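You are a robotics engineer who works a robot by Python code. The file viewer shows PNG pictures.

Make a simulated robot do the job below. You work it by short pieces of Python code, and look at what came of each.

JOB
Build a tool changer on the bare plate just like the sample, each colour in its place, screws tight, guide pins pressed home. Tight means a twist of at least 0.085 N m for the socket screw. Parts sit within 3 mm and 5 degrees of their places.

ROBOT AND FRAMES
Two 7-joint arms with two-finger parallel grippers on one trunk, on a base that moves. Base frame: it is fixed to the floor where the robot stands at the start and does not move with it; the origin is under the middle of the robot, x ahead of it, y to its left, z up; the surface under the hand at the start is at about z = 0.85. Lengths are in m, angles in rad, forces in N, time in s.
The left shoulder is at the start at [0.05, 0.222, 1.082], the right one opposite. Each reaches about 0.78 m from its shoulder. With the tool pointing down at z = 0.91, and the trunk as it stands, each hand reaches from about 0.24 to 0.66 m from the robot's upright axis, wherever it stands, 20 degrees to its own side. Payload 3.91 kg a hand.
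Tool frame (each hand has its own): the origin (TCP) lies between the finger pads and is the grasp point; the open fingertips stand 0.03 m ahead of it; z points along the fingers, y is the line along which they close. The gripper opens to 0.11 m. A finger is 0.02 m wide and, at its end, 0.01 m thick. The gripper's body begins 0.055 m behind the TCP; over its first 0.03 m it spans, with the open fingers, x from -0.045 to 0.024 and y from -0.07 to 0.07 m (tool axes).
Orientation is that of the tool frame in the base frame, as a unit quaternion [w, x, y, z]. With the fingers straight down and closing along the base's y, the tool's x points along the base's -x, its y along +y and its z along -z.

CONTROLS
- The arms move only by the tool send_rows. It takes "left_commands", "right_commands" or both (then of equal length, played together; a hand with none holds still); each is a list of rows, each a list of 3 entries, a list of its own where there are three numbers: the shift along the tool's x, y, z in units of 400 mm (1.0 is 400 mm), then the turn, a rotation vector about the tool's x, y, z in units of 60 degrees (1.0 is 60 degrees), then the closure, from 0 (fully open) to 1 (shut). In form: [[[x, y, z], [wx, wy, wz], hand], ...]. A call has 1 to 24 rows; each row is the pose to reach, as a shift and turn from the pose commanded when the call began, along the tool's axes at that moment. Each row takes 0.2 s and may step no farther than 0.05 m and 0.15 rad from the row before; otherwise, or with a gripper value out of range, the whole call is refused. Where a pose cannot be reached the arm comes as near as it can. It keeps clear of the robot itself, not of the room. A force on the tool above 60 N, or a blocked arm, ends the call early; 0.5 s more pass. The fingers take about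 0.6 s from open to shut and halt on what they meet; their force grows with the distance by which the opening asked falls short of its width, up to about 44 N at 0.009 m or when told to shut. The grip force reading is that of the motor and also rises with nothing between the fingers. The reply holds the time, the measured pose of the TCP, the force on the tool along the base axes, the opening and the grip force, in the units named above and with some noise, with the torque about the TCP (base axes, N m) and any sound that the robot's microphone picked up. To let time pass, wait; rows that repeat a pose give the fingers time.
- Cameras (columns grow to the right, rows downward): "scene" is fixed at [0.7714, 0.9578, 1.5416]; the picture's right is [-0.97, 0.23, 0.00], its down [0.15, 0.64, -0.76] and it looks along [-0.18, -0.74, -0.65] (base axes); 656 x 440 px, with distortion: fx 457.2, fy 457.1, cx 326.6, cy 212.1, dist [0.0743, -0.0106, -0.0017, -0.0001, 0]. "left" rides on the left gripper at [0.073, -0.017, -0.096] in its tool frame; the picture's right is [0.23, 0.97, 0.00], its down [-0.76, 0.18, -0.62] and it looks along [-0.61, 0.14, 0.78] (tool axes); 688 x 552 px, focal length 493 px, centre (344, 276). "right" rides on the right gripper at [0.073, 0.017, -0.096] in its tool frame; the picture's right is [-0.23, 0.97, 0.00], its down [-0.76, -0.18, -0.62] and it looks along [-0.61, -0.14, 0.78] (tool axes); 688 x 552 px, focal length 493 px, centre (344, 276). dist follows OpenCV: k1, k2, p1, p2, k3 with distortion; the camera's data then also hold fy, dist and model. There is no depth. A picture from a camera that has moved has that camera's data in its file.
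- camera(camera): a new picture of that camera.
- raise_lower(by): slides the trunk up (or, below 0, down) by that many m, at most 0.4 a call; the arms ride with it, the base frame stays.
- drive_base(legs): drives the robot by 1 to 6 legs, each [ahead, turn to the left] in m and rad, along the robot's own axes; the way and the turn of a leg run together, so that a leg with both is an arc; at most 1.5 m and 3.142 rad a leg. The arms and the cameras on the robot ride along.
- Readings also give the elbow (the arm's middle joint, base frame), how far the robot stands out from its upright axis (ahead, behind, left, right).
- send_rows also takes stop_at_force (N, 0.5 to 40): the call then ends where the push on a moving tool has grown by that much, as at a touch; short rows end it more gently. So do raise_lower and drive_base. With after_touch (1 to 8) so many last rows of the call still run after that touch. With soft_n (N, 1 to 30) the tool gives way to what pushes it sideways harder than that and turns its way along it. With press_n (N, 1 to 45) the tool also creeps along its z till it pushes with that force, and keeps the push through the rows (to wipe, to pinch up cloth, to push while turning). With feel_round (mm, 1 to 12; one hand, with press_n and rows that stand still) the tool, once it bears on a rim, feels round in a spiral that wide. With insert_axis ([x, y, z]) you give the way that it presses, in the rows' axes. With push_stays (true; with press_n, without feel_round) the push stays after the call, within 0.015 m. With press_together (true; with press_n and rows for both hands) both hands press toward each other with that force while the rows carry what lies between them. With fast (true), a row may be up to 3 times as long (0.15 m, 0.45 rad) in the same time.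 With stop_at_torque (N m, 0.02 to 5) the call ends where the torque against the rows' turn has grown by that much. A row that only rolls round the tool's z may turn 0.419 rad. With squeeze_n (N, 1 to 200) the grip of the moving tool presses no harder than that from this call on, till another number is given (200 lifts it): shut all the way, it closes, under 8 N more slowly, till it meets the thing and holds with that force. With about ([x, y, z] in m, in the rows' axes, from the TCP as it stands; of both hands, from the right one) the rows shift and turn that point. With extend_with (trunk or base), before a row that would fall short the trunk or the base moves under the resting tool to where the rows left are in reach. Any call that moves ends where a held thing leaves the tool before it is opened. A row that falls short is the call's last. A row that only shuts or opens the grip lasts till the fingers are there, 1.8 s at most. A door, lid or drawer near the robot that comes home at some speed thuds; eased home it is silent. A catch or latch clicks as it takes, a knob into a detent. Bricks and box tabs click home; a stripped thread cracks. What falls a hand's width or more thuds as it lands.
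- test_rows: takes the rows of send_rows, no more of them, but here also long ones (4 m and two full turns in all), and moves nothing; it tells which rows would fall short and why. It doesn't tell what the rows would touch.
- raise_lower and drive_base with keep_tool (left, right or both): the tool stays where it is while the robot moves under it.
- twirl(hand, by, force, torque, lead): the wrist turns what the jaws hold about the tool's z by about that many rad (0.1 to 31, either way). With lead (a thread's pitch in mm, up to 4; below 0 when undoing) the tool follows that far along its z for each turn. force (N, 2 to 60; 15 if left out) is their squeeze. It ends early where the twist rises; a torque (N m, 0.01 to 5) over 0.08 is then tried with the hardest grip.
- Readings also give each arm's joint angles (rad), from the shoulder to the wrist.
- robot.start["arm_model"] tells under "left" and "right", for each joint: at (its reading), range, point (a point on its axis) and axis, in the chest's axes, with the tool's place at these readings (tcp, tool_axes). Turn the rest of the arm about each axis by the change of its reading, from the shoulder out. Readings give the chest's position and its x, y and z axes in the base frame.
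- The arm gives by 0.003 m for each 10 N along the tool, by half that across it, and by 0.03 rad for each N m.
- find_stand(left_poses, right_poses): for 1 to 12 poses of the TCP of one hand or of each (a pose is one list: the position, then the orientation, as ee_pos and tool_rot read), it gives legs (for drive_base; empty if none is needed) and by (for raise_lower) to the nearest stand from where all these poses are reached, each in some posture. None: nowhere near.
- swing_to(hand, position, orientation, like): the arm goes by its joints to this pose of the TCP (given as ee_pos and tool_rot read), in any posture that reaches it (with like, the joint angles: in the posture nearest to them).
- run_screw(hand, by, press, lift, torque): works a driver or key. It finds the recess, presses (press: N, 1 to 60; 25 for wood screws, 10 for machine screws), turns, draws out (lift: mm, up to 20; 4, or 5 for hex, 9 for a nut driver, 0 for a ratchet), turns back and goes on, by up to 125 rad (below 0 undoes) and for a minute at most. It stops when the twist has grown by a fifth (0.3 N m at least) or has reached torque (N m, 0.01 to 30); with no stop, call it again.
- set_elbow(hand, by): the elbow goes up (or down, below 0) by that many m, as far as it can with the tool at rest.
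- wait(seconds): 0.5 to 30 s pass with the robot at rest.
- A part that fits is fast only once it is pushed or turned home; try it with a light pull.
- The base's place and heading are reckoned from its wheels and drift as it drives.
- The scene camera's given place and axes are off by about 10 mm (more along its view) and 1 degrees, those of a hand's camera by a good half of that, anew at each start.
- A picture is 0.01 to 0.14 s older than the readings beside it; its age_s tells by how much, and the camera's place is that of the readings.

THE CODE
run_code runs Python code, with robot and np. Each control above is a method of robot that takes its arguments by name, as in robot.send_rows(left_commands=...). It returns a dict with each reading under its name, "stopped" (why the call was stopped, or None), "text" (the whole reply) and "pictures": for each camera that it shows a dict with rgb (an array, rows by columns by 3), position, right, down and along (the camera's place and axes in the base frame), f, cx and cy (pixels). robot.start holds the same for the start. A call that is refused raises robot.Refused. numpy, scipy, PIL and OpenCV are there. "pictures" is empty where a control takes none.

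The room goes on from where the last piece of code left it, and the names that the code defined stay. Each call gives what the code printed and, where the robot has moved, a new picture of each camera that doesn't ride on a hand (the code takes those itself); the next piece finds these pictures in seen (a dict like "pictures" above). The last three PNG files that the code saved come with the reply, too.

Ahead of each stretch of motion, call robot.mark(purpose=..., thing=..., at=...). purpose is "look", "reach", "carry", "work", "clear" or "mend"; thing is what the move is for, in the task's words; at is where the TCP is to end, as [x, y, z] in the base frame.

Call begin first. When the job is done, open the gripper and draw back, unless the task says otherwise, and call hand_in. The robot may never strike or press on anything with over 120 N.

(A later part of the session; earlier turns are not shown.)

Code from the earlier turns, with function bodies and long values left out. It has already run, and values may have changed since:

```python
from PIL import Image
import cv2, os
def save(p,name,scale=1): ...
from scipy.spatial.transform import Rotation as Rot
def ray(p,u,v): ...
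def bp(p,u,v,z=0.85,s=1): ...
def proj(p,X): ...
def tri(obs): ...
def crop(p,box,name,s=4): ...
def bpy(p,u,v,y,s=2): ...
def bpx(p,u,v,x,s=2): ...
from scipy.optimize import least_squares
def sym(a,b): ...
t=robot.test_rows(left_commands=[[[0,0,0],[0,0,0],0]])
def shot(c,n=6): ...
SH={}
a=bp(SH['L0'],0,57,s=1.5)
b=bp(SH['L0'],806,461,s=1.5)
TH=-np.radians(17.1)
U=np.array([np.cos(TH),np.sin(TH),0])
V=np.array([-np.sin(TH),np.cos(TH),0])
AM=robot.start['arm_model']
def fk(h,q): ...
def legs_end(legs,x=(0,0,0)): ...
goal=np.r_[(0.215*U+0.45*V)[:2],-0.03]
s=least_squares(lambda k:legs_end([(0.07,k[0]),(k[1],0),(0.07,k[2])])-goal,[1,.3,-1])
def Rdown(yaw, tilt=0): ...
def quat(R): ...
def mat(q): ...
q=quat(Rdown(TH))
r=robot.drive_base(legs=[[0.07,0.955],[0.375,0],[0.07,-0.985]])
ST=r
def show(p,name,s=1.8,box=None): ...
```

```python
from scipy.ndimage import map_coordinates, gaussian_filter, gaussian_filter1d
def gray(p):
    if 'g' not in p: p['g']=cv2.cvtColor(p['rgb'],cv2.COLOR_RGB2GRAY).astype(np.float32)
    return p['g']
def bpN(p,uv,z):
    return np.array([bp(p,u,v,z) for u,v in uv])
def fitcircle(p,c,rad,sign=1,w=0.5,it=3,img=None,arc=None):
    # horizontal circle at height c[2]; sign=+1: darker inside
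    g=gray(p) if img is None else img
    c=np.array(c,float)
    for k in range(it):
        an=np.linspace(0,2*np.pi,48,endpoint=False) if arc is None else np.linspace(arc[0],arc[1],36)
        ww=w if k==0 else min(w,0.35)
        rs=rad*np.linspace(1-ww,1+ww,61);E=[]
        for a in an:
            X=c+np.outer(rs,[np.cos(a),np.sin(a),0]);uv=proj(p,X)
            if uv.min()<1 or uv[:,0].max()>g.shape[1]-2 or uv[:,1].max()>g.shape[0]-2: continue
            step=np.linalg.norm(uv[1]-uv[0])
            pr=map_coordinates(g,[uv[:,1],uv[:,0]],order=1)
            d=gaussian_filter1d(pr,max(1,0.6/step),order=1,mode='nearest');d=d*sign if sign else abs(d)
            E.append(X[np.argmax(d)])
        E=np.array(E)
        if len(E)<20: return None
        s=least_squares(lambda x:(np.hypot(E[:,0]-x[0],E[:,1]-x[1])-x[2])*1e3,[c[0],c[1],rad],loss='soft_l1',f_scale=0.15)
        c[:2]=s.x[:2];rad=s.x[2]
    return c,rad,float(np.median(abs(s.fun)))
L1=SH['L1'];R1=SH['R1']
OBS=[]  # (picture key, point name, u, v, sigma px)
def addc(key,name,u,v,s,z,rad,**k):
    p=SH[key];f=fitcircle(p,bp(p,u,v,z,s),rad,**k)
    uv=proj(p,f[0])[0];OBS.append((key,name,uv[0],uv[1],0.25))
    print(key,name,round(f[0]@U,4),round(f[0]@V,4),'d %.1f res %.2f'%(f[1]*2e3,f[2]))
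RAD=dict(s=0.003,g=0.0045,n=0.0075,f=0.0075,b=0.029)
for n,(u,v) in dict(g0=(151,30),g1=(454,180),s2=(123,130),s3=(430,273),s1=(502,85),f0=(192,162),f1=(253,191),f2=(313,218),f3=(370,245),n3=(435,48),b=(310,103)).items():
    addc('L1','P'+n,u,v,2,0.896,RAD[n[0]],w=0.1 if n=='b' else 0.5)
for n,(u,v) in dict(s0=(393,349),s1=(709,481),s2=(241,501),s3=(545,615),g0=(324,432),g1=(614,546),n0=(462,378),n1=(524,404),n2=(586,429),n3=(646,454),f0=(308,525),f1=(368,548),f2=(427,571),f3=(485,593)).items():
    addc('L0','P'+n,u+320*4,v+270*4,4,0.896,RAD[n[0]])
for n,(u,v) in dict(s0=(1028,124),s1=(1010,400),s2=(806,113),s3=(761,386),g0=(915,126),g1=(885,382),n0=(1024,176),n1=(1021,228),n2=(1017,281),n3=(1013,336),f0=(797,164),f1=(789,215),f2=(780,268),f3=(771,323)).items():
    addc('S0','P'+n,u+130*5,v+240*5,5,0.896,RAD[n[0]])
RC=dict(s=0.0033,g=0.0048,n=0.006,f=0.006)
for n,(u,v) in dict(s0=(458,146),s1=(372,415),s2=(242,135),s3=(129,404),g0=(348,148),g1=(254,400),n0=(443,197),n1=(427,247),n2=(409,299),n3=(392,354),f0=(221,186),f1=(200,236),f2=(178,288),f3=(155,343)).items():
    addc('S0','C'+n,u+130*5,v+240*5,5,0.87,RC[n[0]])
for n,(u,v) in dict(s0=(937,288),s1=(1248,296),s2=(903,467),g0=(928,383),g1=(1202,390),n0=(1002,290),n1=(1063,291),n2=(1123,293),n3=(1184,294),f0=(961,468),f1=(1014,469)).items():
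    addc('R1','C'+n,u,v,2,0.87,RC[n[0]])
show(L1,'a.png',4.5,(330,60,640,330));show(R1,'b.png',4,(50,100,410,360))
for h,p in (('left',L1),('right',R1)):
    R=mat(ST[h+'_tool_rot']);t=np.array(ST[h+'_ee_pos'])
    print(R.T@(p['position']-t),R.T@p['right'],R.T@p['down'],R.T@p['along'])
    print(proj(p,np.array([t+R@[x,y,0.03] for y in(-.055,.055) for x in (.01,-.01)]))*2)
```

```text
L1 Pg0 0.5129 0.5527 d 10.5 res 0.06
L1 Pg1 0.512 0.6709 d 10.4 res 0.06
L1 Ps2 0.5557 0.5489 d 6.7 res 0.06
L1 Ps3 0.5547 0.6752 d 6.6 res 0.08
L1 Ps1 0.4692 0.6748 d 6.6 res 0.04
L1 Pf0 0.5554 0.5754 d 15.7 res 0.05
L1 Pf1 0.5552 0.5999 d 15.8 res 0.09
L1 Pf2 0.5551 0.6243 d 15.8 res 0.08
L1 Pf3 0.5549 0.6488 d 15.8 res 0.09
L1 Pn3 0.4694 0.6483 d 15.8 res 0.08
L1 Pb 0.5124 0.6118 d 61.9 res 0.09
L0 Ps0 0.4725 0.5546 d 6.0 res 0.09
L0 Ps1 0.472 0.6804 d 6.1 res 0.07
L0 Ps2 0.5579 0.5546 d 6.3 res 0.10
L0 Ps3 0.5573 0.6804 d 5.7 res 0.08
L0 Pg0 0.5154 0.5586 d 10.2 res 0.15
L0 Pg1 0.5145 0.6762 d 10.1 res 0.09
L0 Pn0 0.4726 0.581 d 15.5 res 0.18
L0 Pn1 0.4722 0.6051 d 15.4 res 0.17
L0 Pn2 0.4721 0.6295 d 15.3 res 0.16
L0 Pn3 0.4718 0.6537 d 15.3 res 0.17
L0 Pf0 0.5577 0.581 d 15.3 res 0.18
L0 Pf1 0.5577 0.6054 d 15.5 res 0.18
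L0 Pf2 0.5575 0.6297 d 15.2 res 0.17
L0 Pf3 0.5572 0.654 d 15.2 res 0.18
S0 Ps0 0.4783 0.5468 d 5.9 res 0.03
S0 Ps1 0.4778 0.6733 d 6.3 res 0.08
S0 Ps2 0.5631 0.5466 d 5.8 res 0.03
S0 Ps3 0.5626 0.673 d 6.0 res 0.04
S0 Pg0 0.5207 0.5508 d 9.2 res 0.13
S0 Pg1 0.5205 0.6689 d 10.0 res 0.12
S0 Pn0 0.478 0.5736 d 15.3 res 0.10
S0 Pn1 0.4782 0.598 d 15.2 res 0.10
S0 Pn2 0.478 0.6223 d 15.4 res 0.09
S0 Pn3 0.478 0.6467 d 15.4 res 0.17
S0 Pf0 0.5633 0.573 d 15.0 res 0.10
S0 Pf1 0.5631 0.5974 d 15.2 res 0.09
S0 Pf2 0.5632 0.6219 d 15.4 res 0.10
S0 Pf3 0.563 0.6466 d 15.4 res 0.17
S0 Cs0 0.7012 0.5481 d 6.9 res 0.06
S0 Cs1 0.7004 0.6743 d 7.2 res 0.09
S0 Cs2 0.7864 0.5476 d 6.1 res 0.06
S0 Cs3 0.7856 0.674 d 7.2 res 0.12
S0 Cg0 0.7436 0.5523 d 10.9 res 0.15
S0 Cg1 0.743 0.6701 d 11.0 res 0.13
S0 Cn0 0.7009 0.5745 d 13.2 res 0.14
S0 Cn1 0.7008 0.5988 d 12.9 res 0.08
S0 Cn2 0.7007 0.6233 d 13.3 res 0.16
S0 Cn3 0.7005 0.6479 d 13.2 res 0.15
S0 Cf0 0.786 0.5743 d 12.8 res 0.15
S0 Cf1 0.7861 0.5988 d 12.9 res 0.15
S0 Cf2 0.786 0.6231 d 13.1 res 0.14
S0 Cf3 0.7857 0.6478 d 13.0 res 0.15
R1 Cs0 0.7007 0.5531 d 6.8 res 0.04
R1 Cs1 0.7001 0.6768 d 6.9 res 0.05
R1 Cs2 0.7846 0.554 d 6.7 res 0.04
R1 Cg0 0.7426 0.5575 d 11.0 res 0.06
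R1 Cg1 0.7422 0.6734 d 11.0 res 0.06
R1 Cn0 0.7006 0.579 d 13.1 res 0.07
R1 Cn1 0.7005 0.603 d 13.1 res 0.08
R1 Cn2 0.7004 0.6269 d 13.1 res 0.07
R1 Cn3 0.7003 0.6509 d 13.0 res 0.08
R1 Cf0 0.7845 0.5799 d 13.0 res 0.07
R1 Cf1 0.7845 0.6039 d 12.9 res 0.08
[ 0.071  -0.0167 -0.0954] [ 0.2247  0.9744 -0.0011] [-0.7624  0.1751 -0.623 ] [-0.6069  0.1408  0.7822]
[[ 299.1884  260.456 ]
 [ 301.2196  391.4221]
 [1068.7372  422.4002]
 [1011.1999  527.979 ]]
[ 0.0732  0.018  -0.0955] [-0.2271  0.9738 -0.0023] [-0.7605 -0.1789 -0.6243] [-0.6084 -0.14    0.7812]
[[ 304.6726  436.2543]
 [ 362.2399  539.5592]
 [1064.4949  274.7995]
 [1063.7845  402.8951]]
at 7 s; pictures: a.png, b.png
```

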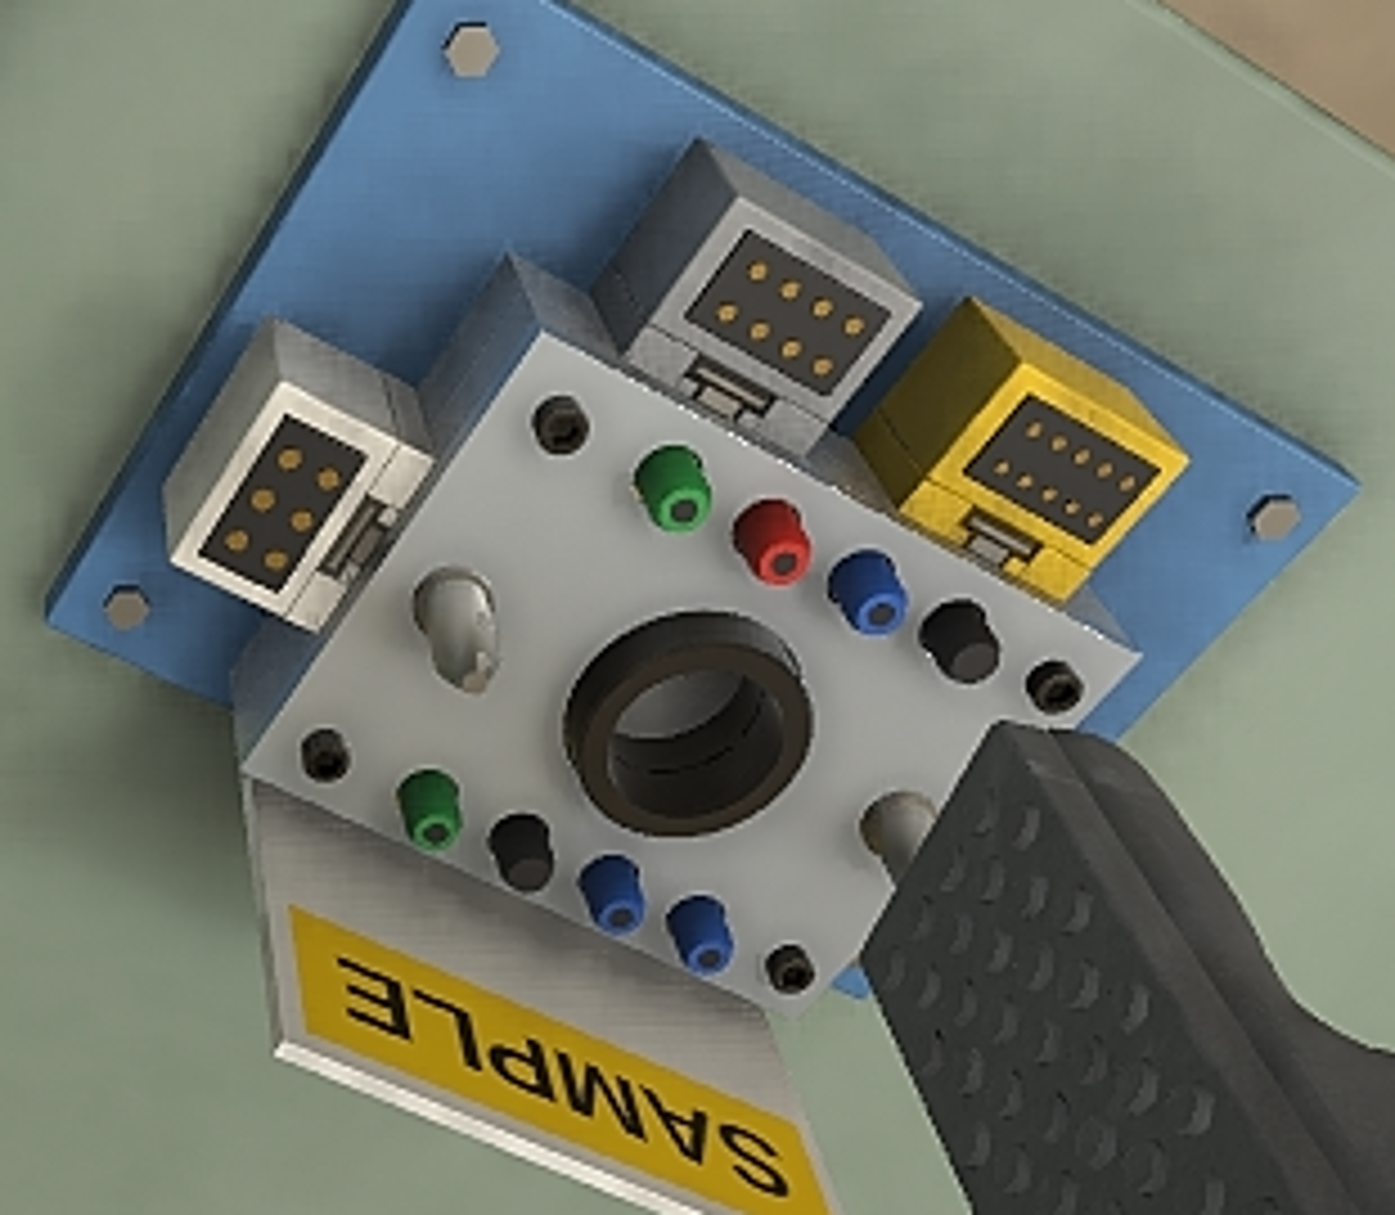

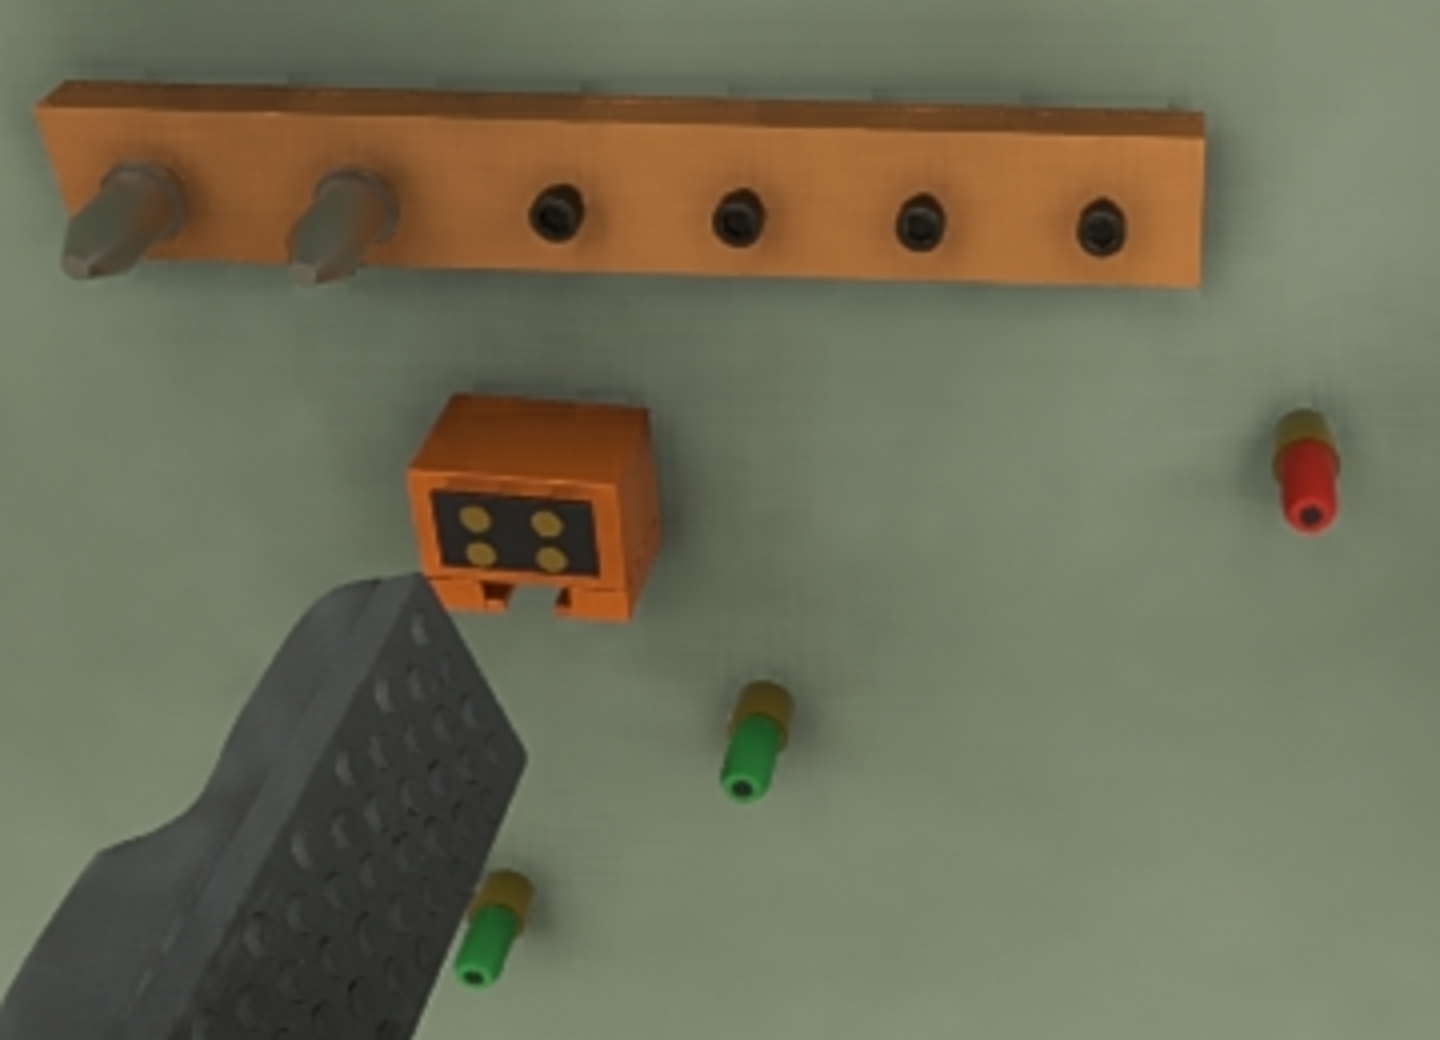

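```python
from PIL import ImageDraw
def tile(p,cx,cy,hw=40,s=8,gain=1,marks=None,lines=None,gamma=1):
    x0,y0=int(cx-hw),int(cy-hw)
    a=np.array(Image.fromarray(p['rgb']).crop((x0,y0,x0+2*hw,y0+2*hw))).astype(float)
    a=255*np.clip(a*gain/255,0,1)**gamma
    im=Image.fromarray(a.astype(np.uint8)).resize((int(2*hw*s),int(2*hw*s)),Image.BICUBIC);d=ImageDraw.Draw(im)
    stp=10 if hw<=60 else 20
    for x in range((x0//stp+1)*stp,x0+2*hw,stp):
        X=(x-x0+.5)*s;d.line([X,0,X,6],fill='yellow');d.text((X-8,7),str(x),fill='yellow')
        for y in range((y0//stp+1)*stp,y0+2*hw,stp): Y=(y-y0+.5)*s;d.ellipse([X-1,Y-1,X+1,Y+1],fill='yellow')
    for y in range((y0//stp+1)*stp,y0+2*hw,stp):
        Y=(y-y0+.5)*s;d.line([0,Y,6,Y],fill='yellow');d.text((8,Y-5),str(y),fill='yellow')
    if marks is not None:
        for u,v in marks:
            X,Y=(u-x0+.5)*s,(v-y0+.5)*s;d.line([X-5,Y,X+5,Y],fill='magenta');d.line([X,Y-5,X,Y+5],fill='magenta')
    if lines is not None:
        for l in lines: d.line([((u-x0+.5)*s,(v-y0+.5)*s) for u,v in l],fill='cyan')
    return im
def sheet(ts,name,cols=2):
    w,h=ts[0].size;im=Image.new('RGB',(w*cols,h*((len(ts)+cols-1)//cols)))
    for i,t in enumerate(ts): im.paste(t,((i%cols)*w,(i//cols)*h))
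    im.save(name)
sheet([tile(L1,115,175,55,6,2),tile(L1,560,260,55,6,2),tile(R1,150,280,55,6,2),tile(R1,550,205,55,6,2)],'a.png')
for u,v in [(908,254),(1293,266),(871,490)]:
    X=bp(R1,u,v,0.864,2);print(X@U,X@V)
for u,v in [(83,146),(450,310),(547,68)]:
    X=bp(L1,u,v,0.896,2);print(X@U,X@V)
```

```text
0.6896657011106679 0.5408983648807656
0.6895615192787834 0.693199878272347
0.8016860730248534 0.5431017621195765
0.5692994080106567 0.5357821797746943
0.5669862987663953 0.6886416634361914
0.455603089335838 0.6878424862246545
at 7 s; pictures: a.png
```

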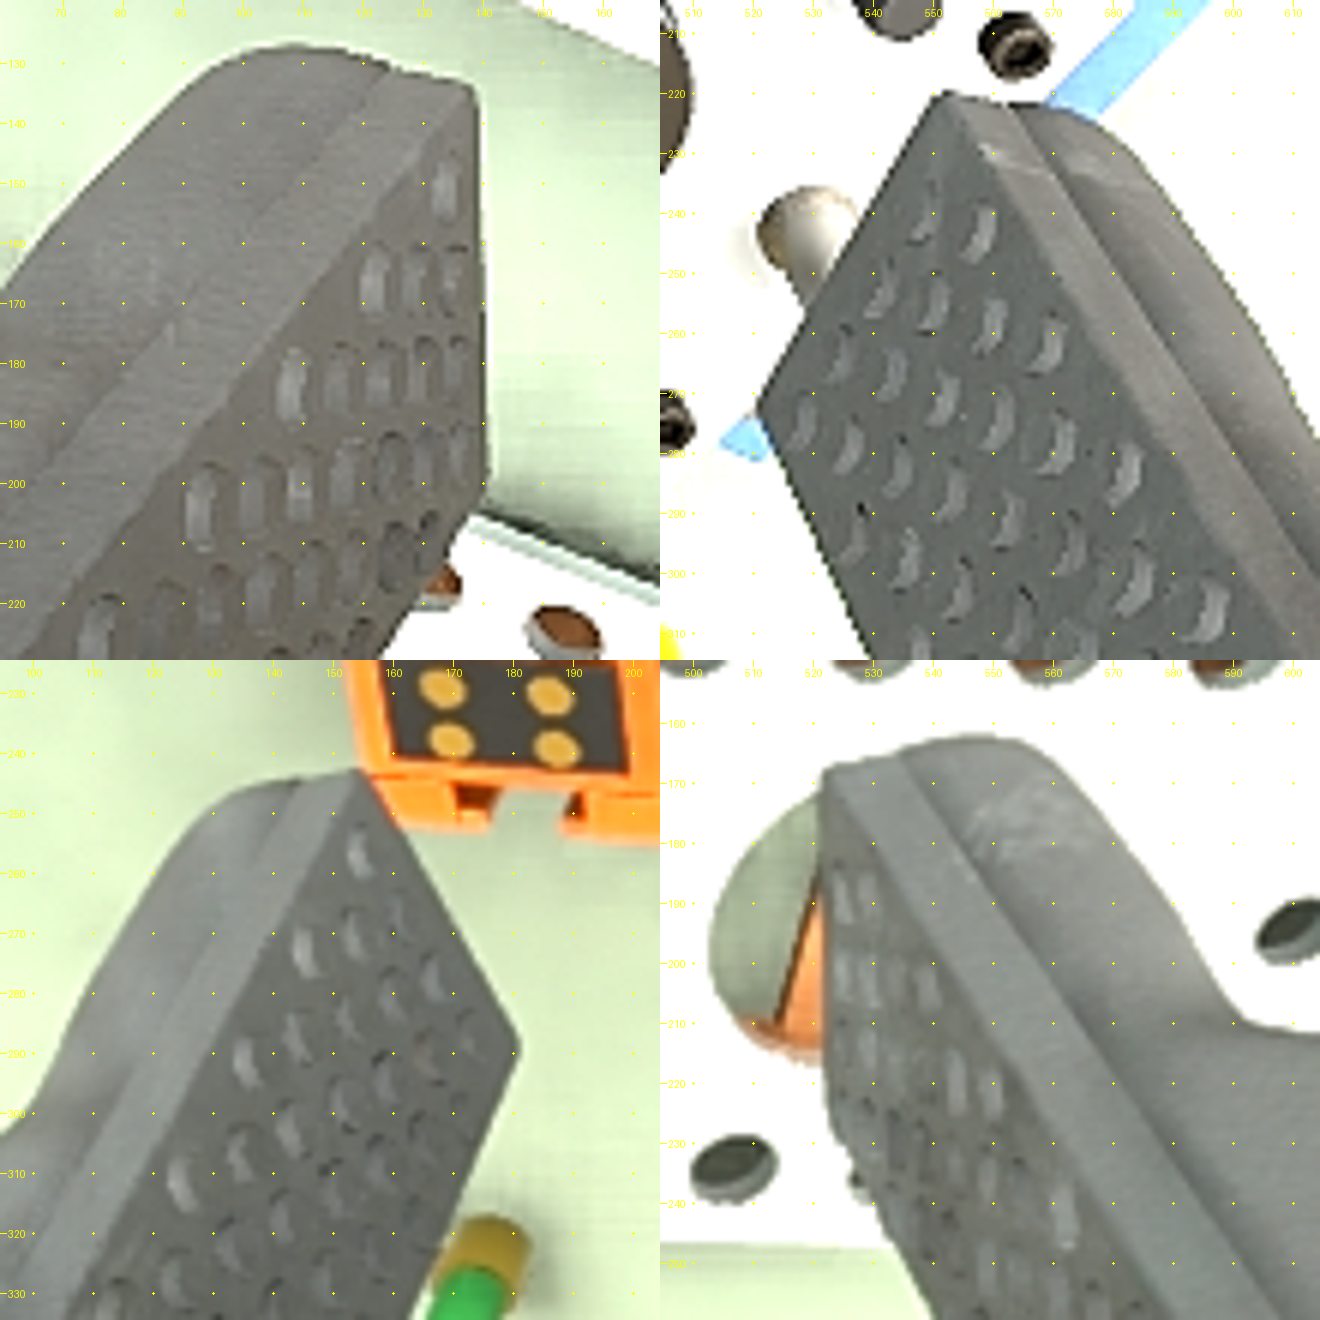

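```python
def nominal(h):
    sg=-1 if h=='left' else 1
    al=np.array([-0.6072,-sg*0.1414,0.7819]);al/=np.linalg.norm(al)
    ri=np.array([-sg*0.2268,0.9739,0]);ri-=al*(ri@al);ri/=np.linalg.norm(ri)
    return np.stack([ri,np.cross(al,ri),al],1),np.array([0.0725,sg*0.017,-0.0955])
def ortho(R):
    u,_,v=np.linalg.svd(R);return u@v
def register(key,st,stand):
    p=SH[key];h=p['cam'];p['stand']=stand
    Rc=ortho(np.stack([p['right'],p['down'],p['along']],1));p['rep']=(Rc,np.array(p['position']))
    if h!='scene':
        Rm,tm=nominal(h);Rt=Rc@Rm.T;p['tool']=(Rt,p['rep'][1]-Rt@tm)
        p['ee']=(mat(st[h+'_tool_rot']),np.array(st[h+'_ee_pos']));p['gap']=st[h+'_finger_gap'];p['q']=np.array(st[h+'_joint angles'])
for k in ['S0','L0','R0']: register(k,robot.start,0)
for k in ['L1','R1']: register(k,ST,1)
FING=[('left',1,-1,.1099,138.8,133.3),('left',-1,-1,.1099,141,202.5),('left',1,1,.1099,551.5,219.3),('left',-1,1,.1099,520.3,272),
      ('right',1,-1,.1098,154.8,242.2),('right',-1,-1,.1098,181.7,289),('right',1,1,.1098,521.3,167.7),('right',-1,1,.1098,522,226)]
PAT={'s0':(-.042,-.062),'s1':(-.042,.062),'s2':(.042,-.062),'s3':(.042,.062),'g0':(0,-.058),'g1':(0,.058),'b':(0,0)}
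for i in range(4): PAT['n%d'%i]=(-.042,-.036+.024*i);PAT['f%d'%i]=(.042,-.036+.024*i)
def Rz(a): c,s=np.cos(a),np.sin(a);return np.array([[c,-s,0],[s,c,0],[0,0,1]])
def rv(x): return cv2.Rodrigues(np.asarray(x,float))[0]
PAR={'mleft':np.zeros(6),'mright':np.zeros(6),'scene':np.zeros(6),'fing':np.array([.01,.03,0.]),'scale':np.ones(1),'st0':np.zeros(3),
     'P':np.r_[(0.512*U+0.612*V)[:2],0.896,TH],'C':np.r_[(0.742*U+0.615*V)[:2],0.87,TH]}
PRI={'mleft':(0,[.005]*3+[.008]*3),'mright':(0,[.005]*3+[.008]*3),'scene':(0,[.012]*3+[.017]*3),'fing':([.01,.03,0],[.001,.001,.0005]),'scale':(1,[.001]),'st0':(0,[.006,.006,.01])}
CUR=1
def toolpose(p,par=None):
    par=par or PAR
    R,t=p['tool'];d=par.get('d'+p['key'],np.zeros(6));R=rv(d[3:])@R;t=t+d[:3]
    if 'st%d'%p['stand'] in par:
        s=par['st%d'%p['stand']];R=Rz(s[2])@R;t=Rz(s[2])@t+[s[0],s[1],0]
    return R,t
def mount(h,par=None):
    par=par or PAR
    Rm,tm=nominal(h);m=par['m'+h];return rv(m[3:])@Rm,tm+m[:3]
def campose(p,par):
    if p['cam']=='scene':
        R,t=p['rep'];return rv(par['scene'][3:])@R,t+par['scene'][:3]
    R,t=toolpose(p,par);Rm,tm=mount(p['cam'],par);return R@Rm,t+R@tm
def setcam(p,R,t): p['position']=t;p['right'],p['down'],p['along']=R.T
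def point(n,par=None):
    par=par or PAR
    if n in par: return par[n]
    b=par[n[0]];return b[:3]+Rz(b[3])@np.r_[PAT[n[1:]],0][:3]*par['scale'][0]
def addp(key,name,u,v,s=1,sig=0.6,z=0.88):
    u,v=(u+.5)/s-.5,(v+.5)/s-.5
    OBS[:]=[o for o in OBS if (o[0],o[1])!=(key,name)]
    OBS.append((key,name,u,v,sig))
    if name not in PAR and not (name[0] in PAR and name[1:] in PAT): PAR[name]=bp(SH[key],u,v,z);PRI[name]=(PAR[name].copy(),[.1,.1,.02])
SIGP=[.0006]*3+[.0012]*3
def BA(verbose=True):
    for k,p in SH.items():
        p['key']=k
    keys=sorted({o[0] for o in OBS})
    for k in keys:
        if SH[k]['cam']!='scene' and 'd'+k not in PAR: PAR['d'+k]=np.zeros(6)
        if SH[k]['cam']!='scene': PRI['d'+k]=(0,SIGP)
    names=list(PAR);ix=np.cumsum([0]+[len(PAR[n]) for n in names])
    by={k:[o for o in OBS if o[0]==k] for k in keys}
    UV={k:np.array([o[2:5] for o in by[k]]) for k in keys}
    def un(x): return {n:x[ix[i]:ix[i+1]] for i,n in enumerate(names)}
    def rpic(k,par):
        p=SH[k];setcam(p,*campose(p,par))
        e=(proj(p,np.array([point(o[1],par) for o in by[k]]))-UV[k][:,:2])/UV[k][:,2:]
        return (e/(1+(e**2).sum(1,keepdims=True)/9)**.25).ravel()
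    def rf(par):
        out=[]
        for h,sx,sy,g,u,v in FING:
            Rm,tm=mount(h,par);f=par['fing'];c=Rm.T@(np.array([sx*f[0],sy*(g/2+f[2]),f[1]])-tm)
            out+=[(344-.5+493.1*c[0]/c[2]-u)/.7,(276-.5+493.1*c[1]/c[2]-v)/.7]
        return np.array(out)
    blocks=[((lambda par,k=k:rpic(k,par)),{'d'+k,'m'+SH[k]['cam'],SH[k]['cam'],'st%d'%SH[k]['stand'],'scale'}|{o[1] if o[1] in PAR else o[1][0] for o in by[k]}) for k in keys]
    blocks.append((rf,{'mleft','mright','fing'}))
    for n in PRI:
        if n in PAR: blocks.append(((lambda par,n=n:(par[n]-PRI[n][0])/np.array(PRI[n][1])),{n}))
    blocks+=EXTRA
    x=np.concatenate([PAR[n] for n in names]).astype(float)
    for it in range(6):
        H=np.zeros((len(x),len(x)));gr=np.zeros(len(x));par=un(x)
        for f,dep in blocks:
            r0=f(par);cols=[j for i,n in enumerate(names) if n in dep for j in range(ix[i],ix[i+1])];J=np.zeros((len(r0),len(cols)))
            for a,j in enumerate(cols):
                x[j]+=1e-6;J[:,a]=(f(par)-r0)/1e-6;x[j]-=1e-6
            H[np.ix_(cols,cols)]+=J.T@J;gr[cols]+=J.T@r0
        H+=np.eye(len(x))*1e-2
        dx=np.linalg.solve(H,gr);x-=dx
        if abs(dx).max()<2e-6: break
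    sd=un(np.sqrt(np.diag(np.linalg.inv(H))));PAR.update({n:v.copy() for n,v in un(x).items()})
    global SD;SD=sd
    res={k:round(float(np.sqrt(np.mean(rpic(k,PAR)**2))),2) for k in keys}
    for p in SH.values(): setcam(p,*campose(p,PAR))
    if verbose:
        print('res',res,'fing',np.round(np.sqrt(np.mean(rf(PAR)**2)),2))
        for n in ['mleft','mright','fing','P']: print(n,np.round(PAR[n]*1e3,1),'+-',np.round(sd[n]*1e3,1))
EXTRA=[]
for k in ['L0','R0','L1','R1']: SH[k]['cx']=343.5;SH[k]['cy']=275.5
BA()
for n in PAR: print(n,PAR[n])
S0=SH['S0'];R0=SH['R0'];L0=SH['L0']
sheet([tile(S0,185,190,40,8),tile(S0,240,165,40,8),tile(S0,300,160,40,8),tile(S0,215,220,40,8)],'a.png')
sheet([tile(R0,335,295,40,8),tile(R0,425,295,40,8),tile(R0,420,370,40,8),tile(R0,555,355,40,8)],'b.png')
sheet([tile(R1,100,155,40,8),tile(R1,185,225,40,8),tile(R1,205,310,40,8),tile(R1,355,195,40,8)],'c.png')
```

```text
res {'L0': 3.24, 'L1': 0.28, 'R1': 0.33, 'S0': 2.23} fing 0.5
mleft [-5.4 -0.5  9.  -4.2  4.5  3.8] +- [0.7 0.5 1.3 2.4 2.8 2. ]
mright [7.4 5.1 0.  4.9 5.8 3.6] +- [0.8 0.6 1.4 3.  3.3 2.5]
fing [ 9.7 29.6  0.1] +- [0.1 1.  0.5]
P [ 670.1  437.5  893.2 -296.5] +- [1.  0.8 1.6 2.2]
mleft [-0.0054 -0.0005  0.009  -0.0042  0.0045  0.0038]
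mright [0.0074 0.0051 0.     0.0049 0.0058 0.0036]
scene [-0.0021 -0.0052 -0.0072  0.0074  0.0053  0.0007]
fing [0.0097 0.0296 0.0001]
scale [0.9999]
st0 [0.0039 0.0025 0.0039]
P [ 0.6701  0.4375  0.8932 -0.2965]
C [ 0.8833  0.3733  0.8669 -0.2942]
dL0 [ 0.      0.      0.     -0.     -0.0001  0.0001]
dL1 [-0.0005  0.0001 -0.      0.0001  0.0003 -0.0001]
dR1 [ 0.0004 -0.0001  0.0001  0.0001  0.     -0.0005]
at 7 s; pictures: a.png, b.png, c.png
```

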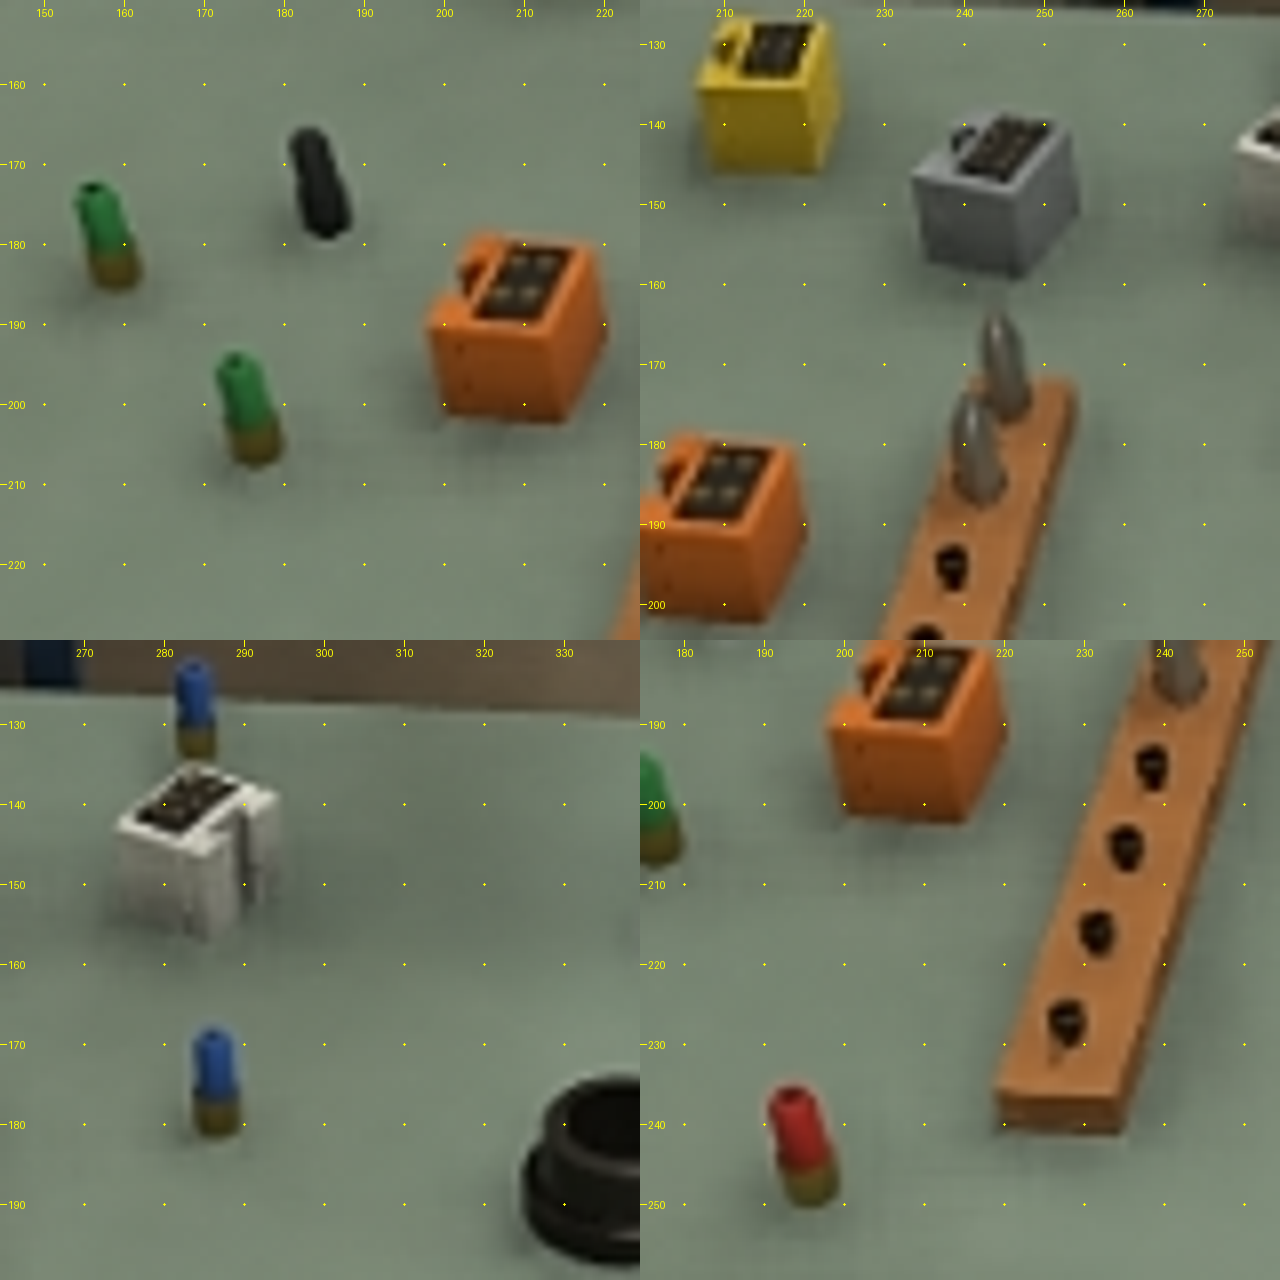

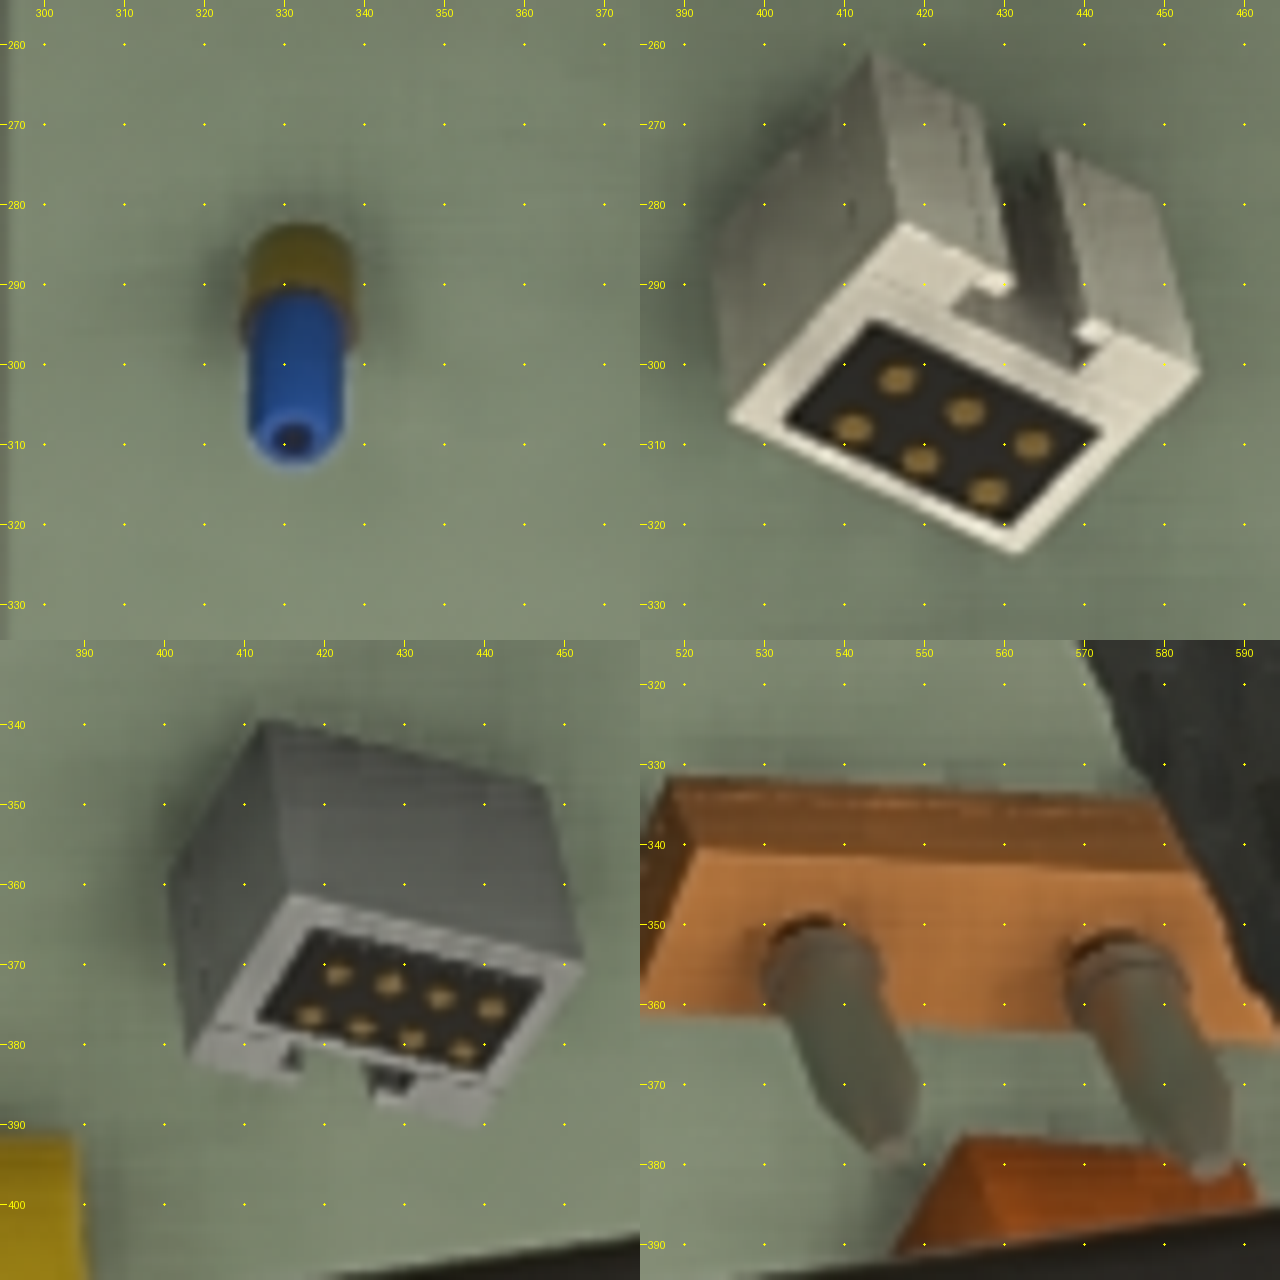

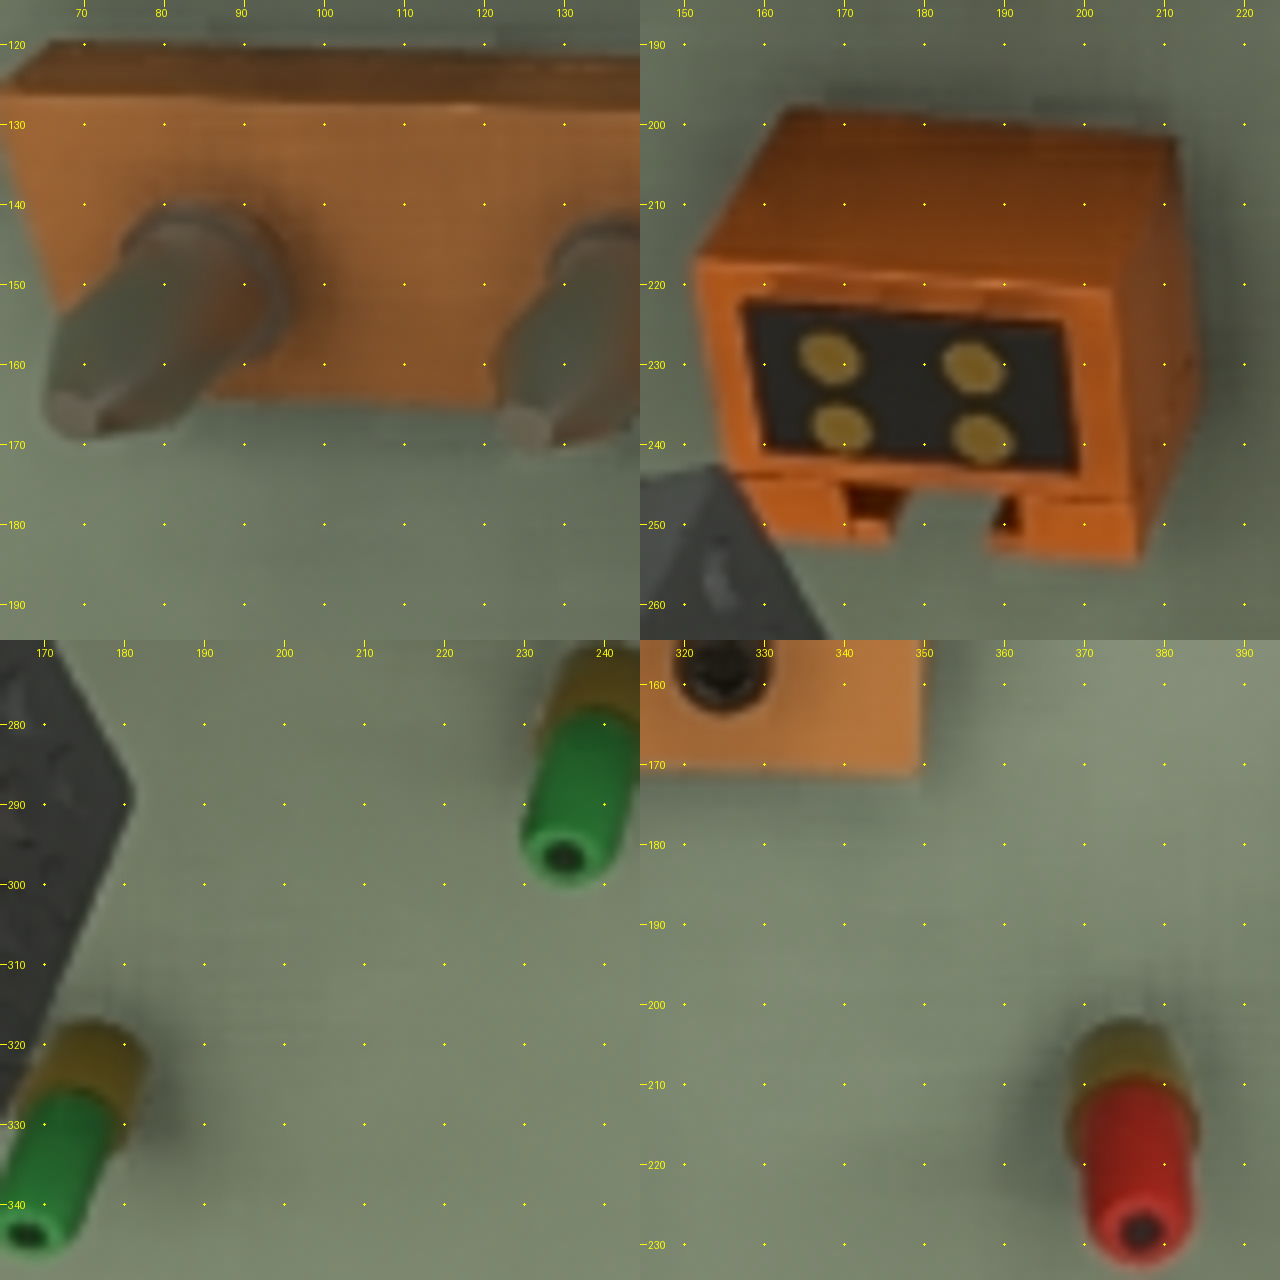

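```python
def BA(verbose=True,its=8):
    for k,p in SH.items(): p['key']=k
    keys=[k for k in SH if any(o[0]==k for o in OBS)]
    for k in keys:
        if SH[k]['cam']!='scene':
            PAR.setdefault('d'+k,np.zeros(6));PRI['d'+k]=(0,SH[k].get('sig',SIGP))
    names=list(PAR);ix=np.cumsum([0]+[len(PAR[n]) for n in names])
    by={k:[o for o in OBS if o[0]==k] for k in keys}
    UV={k:np.array([o[2:5] for o in by[k]]) for k in keys};W={}
    def un(x): return {n:x[ix[i]:ix[i+1]] for i,n in enumerate(names)}
    def rpic(k,par):
        p=SH[k];setcam(p,*campose(p,par))
        return (proj(p,np.array([point(o[1],par) for o in by[k]]))-UV[k][:,:2])/UV[k][:,2:]
    def rf(par):
        out=[];M={h:mount(h,par) for h in ('left','right')}
        for h,sx,sy,g,u,v in FING:
            Rm,tm=M[h];f=par['fing'];c=Rm.T@(np.array([sx*f[0],sy*(g/2+f[2]),f[1]])-tm)
            out+=[(343.5+493.1*c[0]/c[2]-u)/.7,(275.5+493.1*c[1]/c[2]-v)/.7]
        return np.array(out)
    blocks=[((lambda par,k=k:(rpic(k,par)*W[k]).ravel()),{'d'+k,'m'+SH[k]['cam'],SH[k]['cam'],'st%d'%SH[k]['stand'],'scale'}|{o[1] if o[1] in PAR else o[1][0] for o in by[k]}) for k in keys]
    blocks.append((rf,{'mleft','mright','fing'}))
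    for n in PRI:
        if n in PAR: blocks.append(((lambda par,n=n:(par[n]-PRI[n][0])/np.array(PRI[n][1])),{n}))
    blocks+=EXTRA
    x=np.concatenate([PAR[n] for n in names]).astype(float)
    for it in range(its):
        H=np.zeros((len(x),len(x)));gr=np.zeros(len(x));par=un(x)
        for k in keys: W[k]=1 if it<2 else (1+(rpic(k,par)**2).sum(1,keepdims=True)/9)**-.5
        for f,dep in blocks:
            r0=f(par);cols=[j for i,n in enumerate(names) if n in dep for j in range(ix[i],ix[i+1])];J=np.zeros((len(r0),len(cols)))
            for a,j in enumerate(cols):
                x[j]+=1e-6;J[:,a]=(f(par)-r0)/1e-6;x[j]-=1e-6
            H[np.ix_(cols,cols)]+=J.T@J;gr[cols]+=J.T@r0
        H+=np.eye(len(x))*1e-2
        dx=np.linalg.solve(H,gr);x-=dx
        if it>2 and abs(dx).max()<1e-5: break
    sd=un(np.sqrt(np.diag(np.linalg.inv(H))));PAR.update({n:v.copy() for n,v in un(x).items()})
    global SD;SD=sd
    res={k:round(float(np.sqrt(np.mean(rpic(k,PAR)**2))),2) for k in keys}
    bad=[(k,o[1],np.round(e*o[4],1).tolist()) for k in keys for o,e in zip(by[k],rpic(k,PAR)) if np.hypot(*e)>4]
    for p in SH.values(): setcam(p,*campose(p,PAR))
    if verbose:
        print('res',dict(list(res.items())[-6:]),'fing',np.round(np.sqrt(np.mean(rf(PAR)**2)),2),'bad',bad)
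        for n in ['mleft','mright','fing','P']: print(n,np.round(PAR[n]*1e3,1),'+-',np.round(sd[n]*1e3,1))
def adds(key,d,s=1,sig=.5,z=.88):
    for n,(u,v) in d.items(): addp(key,n,u,v,s,sig,z)
adds('S0',dict(g2=(156,173),g1=(173.7,194.7),k1=(182.8,166.7),b2=(283.6,123.2),b1=(285.9,169.1),red=(193.3,236.4),pin0=(244,163.8),pin1=(240.6,174),
   wA=(294.4,139),wB=(285,146.2),wC=(273.7,143),grA=(253,140),grB=(246.2,148.2),grC=(233.2,146.5),orA=(219,179.5),orB=(213.8,190.8),orC=(197.8,190)))
adds('S0',dict(b3=(489+650,504+1200),k2=(406+650,733+1200),bolt0=(1136+650,103+1200),bolt1=(1128+650,571+1200),bolt3=(724+650,548+1200),sb0=(1125+650,885+1200),sb2=(672+650,857+1200)),5,z=.87)
adds('R0',dict(b2=(331,309.3),pin0=(545.5,378.3),pin1=(585.4,380.2),wA=(417.5,282),wB=(454.5,301),wC=(431.6,323.8),wD=(395.3,306.7),grA=(415.8,361.2),grB=(452.4,370),grC=(439.3,390.3),grD=(402.8,381.7)))
adds('R1',dict(g1=(235,296.6),g2=(167.8,343.8),red=(377.2,228.4),pin0=(68.5,166.2),pin1=(125.3,167.8),orA=(151.2,216.7),orB=(203.3,220.8),orC=(207,255),b1=(16,14)))
adds('L1',dict(b3=(467,448),k2=(602,512),bolt1=(652,16),bolt3=(525,300),bolt2=(45,76),sb0=(869,142),sb2=(716,390)),2,z=.87)
adds('L0',dict(bolt0=(345+1280,139+1080),bolt1=(868+1280,374+1080),bolt2=(116+1280,399+1080),sb0=(817+1280,666+1080)),4,z=.865)
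adds('L0',dict(b1=(197,489),pin0=(170,582)),1.5,.8)
FT=['g1','g2','k1','k2','b1','b2','b3','red'];MC=['wA','wB','wC','wD','grA','grB','grC','grD','orA','orB','orC'];BO=['bolt0','bolt1','bolt2','bolt3','sb0','sb2']
def samez(ns,s=.0002): return ((lambda par:(np.array([par[n][2] for n in ns])-np.mean([par[n][2] for n in ns]))/s),set(ns))
EXTRA=[samez(FT),samez(MC),samez(BO)]
BA()
for n in PAR: print(n,PAR[n],np.round(SD[n]*1e3,1))
for a,b in ['wA wB'.split(),'wB wC'.split(),'grA grB'.split(),'grB grC'.split(),'orA orB'.split(),'orB orC'.split()]: d=PAR[b]-PAR[a];print(a,b,np.linalg.norm(d),np.degrees(np.arctan2(d[1],d[0])))
def zon(p,u,v,X):
    o,d=ray(p,u,v);t=((X-o)[:2]@d[:2])/(d[:2]@d[:2]);return o[2]+t*d[2]
print('table',zon(R0,413.3,261,PAR['wA']),zon(R0,412,339.3,PAR['grA']),zon(R1,162.8,197.8,PAR['orA']),zon(R1,211.5,201.8,PAR['orB']))
```

```text
res {'S0': 0.41, 'L0': 26.28, 'R0': 0.13, 'L1': 0.25, 'R1': 0.21} fing 0.49 bad [('L0', 'sb0', [67.8, -48.0])]
mleft [-4.8 -0.3  9.4 -2.7  0.2  4.7] +- [0.6 0.3 1.3 1.5 1.9 1.6]
mright [ 7.1  5.  -0.2  4.6  8.5  2.5] +- [0.7 0.5 1.3 2.2 2.3 1.9]
fing [ 9.7 29.7  0.1] +- [0.1 0.9 0.4]
P [ 671.7  437.2  894.1 -296.4] +- [0.9 0.6 1.4 1.8]
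mleft [-0.0048 -0.0003  0.0094 -0.0027  0.0002  0.0047] [0.6 0.3 1.3 1.5 1.9 1.6]
mright [ 0.0071  0.005  -0.0002  0.0046  0.0085  0.0025] [0.7 0.5 1.3 2.2 2.3 1.9]
scene [-0.0027 -0.0047 -0.0065  0.0082  0.0061  0.0004] [2.4 1.2 2.4 2.  2.6 1.9]
fing [0.0097 0.0297 0.0001] [0.1 0.9 0.4]
scale [1.0001] [1.]
st0 [0.0019 0.0006 0.0048] [1.2 1.7 2. ]
P [ 0.6717  0.4372  0.8941 -0.2964] [0.9 0.6 1.4 1.8]
C [ 0.8823  0.3733  0.8659 -0.2936] [1.  0.8 1.5 2.1]
dL0 [-0.0001 -0.0003 -0.0002 -0.0003  0.0001 -0.0006] [0.6 0.6 0.5 1.1 1.1 1.1]
dL1 [-0.0001  0.0003  0.0001  0.0002 -0.0001  0.0005] [0.5 0.5 0.5 1.1 1.1 1.1]
dR1 [ 0.0001 -0.0003 -0.0001 -0.0003  0.0004 -0.0006] [0.5 0.5 0.5 1.1 1.1 1.1]
g2 [0.9524 0.0011 0.8822] [1.4 1.4 1.5]
g1 [0.9112 0.0933 0.8822] [1.3 1.1 1.5]
k1 [ 0.8914 -0.0118  0.8822] [1.7 2.6 1.5]
b2 [ 0.6212 -0.1651  0.8822] [1.5 1.3 1.5]
b1 [0.6502 0.0514 0.8822] [1.1 1.  1.5]
red [0.8719 0.2405 0.8822] [1.1 0.9 1.5]
pin0 [0.7474 0.0329 0.8999] [1.1 1.1 1.6]
pin1 [0.7595 0.0732 0.9   ] [1.1 1.1 1.7]
wA [ 0.6058 -0.0791  0.8823] [1.3 1.2 1.6]
wB [ 0.6365 -0.0479  0.8823] [1.3 1.2 1.6]
wC [ 0.6618 -0.0725  0.8823] [1.4 1.3 1.6]
grA [ 0.7127 -0.0953  0.8823] [1.5 1.3 1.6]
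grB [ 0.7348 -0.0589  0.8823] [1.5 1.3 1.6]
grC [ 0.7659 -0.0761  0.8823] [1.5 1.4 1.6]
orA [0.8108 0.0602 0.8823] [1.2 1.1 1.6]
orB [0.8258 0.1007 0.8823] [1.2 1.1 1.6]
orC [0.8595 0.0885 0.8823] [1.2 1.1 1.6]
b3 [0.8231 0.5023 0.8823] [1.1 0.8 1.5]
k2 [0.8507 0.5736 0.8822] [1.2 0.8 1.5]
bolt0 [0.5611 0.3618 0.8631] [1.1 0.9 1.5]
bolt1 [0.6218 0.561  0.8631] [1.  0.7 1.5]
bolt3 [0.7496 0.5223 0.8631] [1.1 0.8 1.5]
sb0 [0.6515 0.6588 0.8631] [1.  0.8 1.5]
sb2 [0.7794 0.6197 0.8631] [1.1 0.8 1.5]
wD [ 0.6315 -0.104   0.8823] [1.4 1.3 1.6]
grD [ 0.7424 -0.1137  0.8823] [1.7 1.4 1.6]
bolt2 [0.6891 0.3233 0.8631] [1.  0.8 1.5]
dR0 [ 0.0001  0.0003  0.0001  0.0003 -0.0003  0.0004] [0.6 0.6 0.6 1.2 1.1 1.1]
wA wB 0.0437024222898835 45.42092565838634
wB wC 0.03528527695610414 -44.190546921315025
grA grB 0.04257625616957989 58.74363107252423
grB grC 0.03559539255078909 -28.964356255587887
orA orB 0.043233072250391066 69.67683177757417
orB orC 0.03576449322404039 -19.99752778307824
table 0.8494557699759024 0.8497488715600117 0.8498664350874601 0.8504132325279716
at 7 s; pictures: none, as the robot has not moved
```

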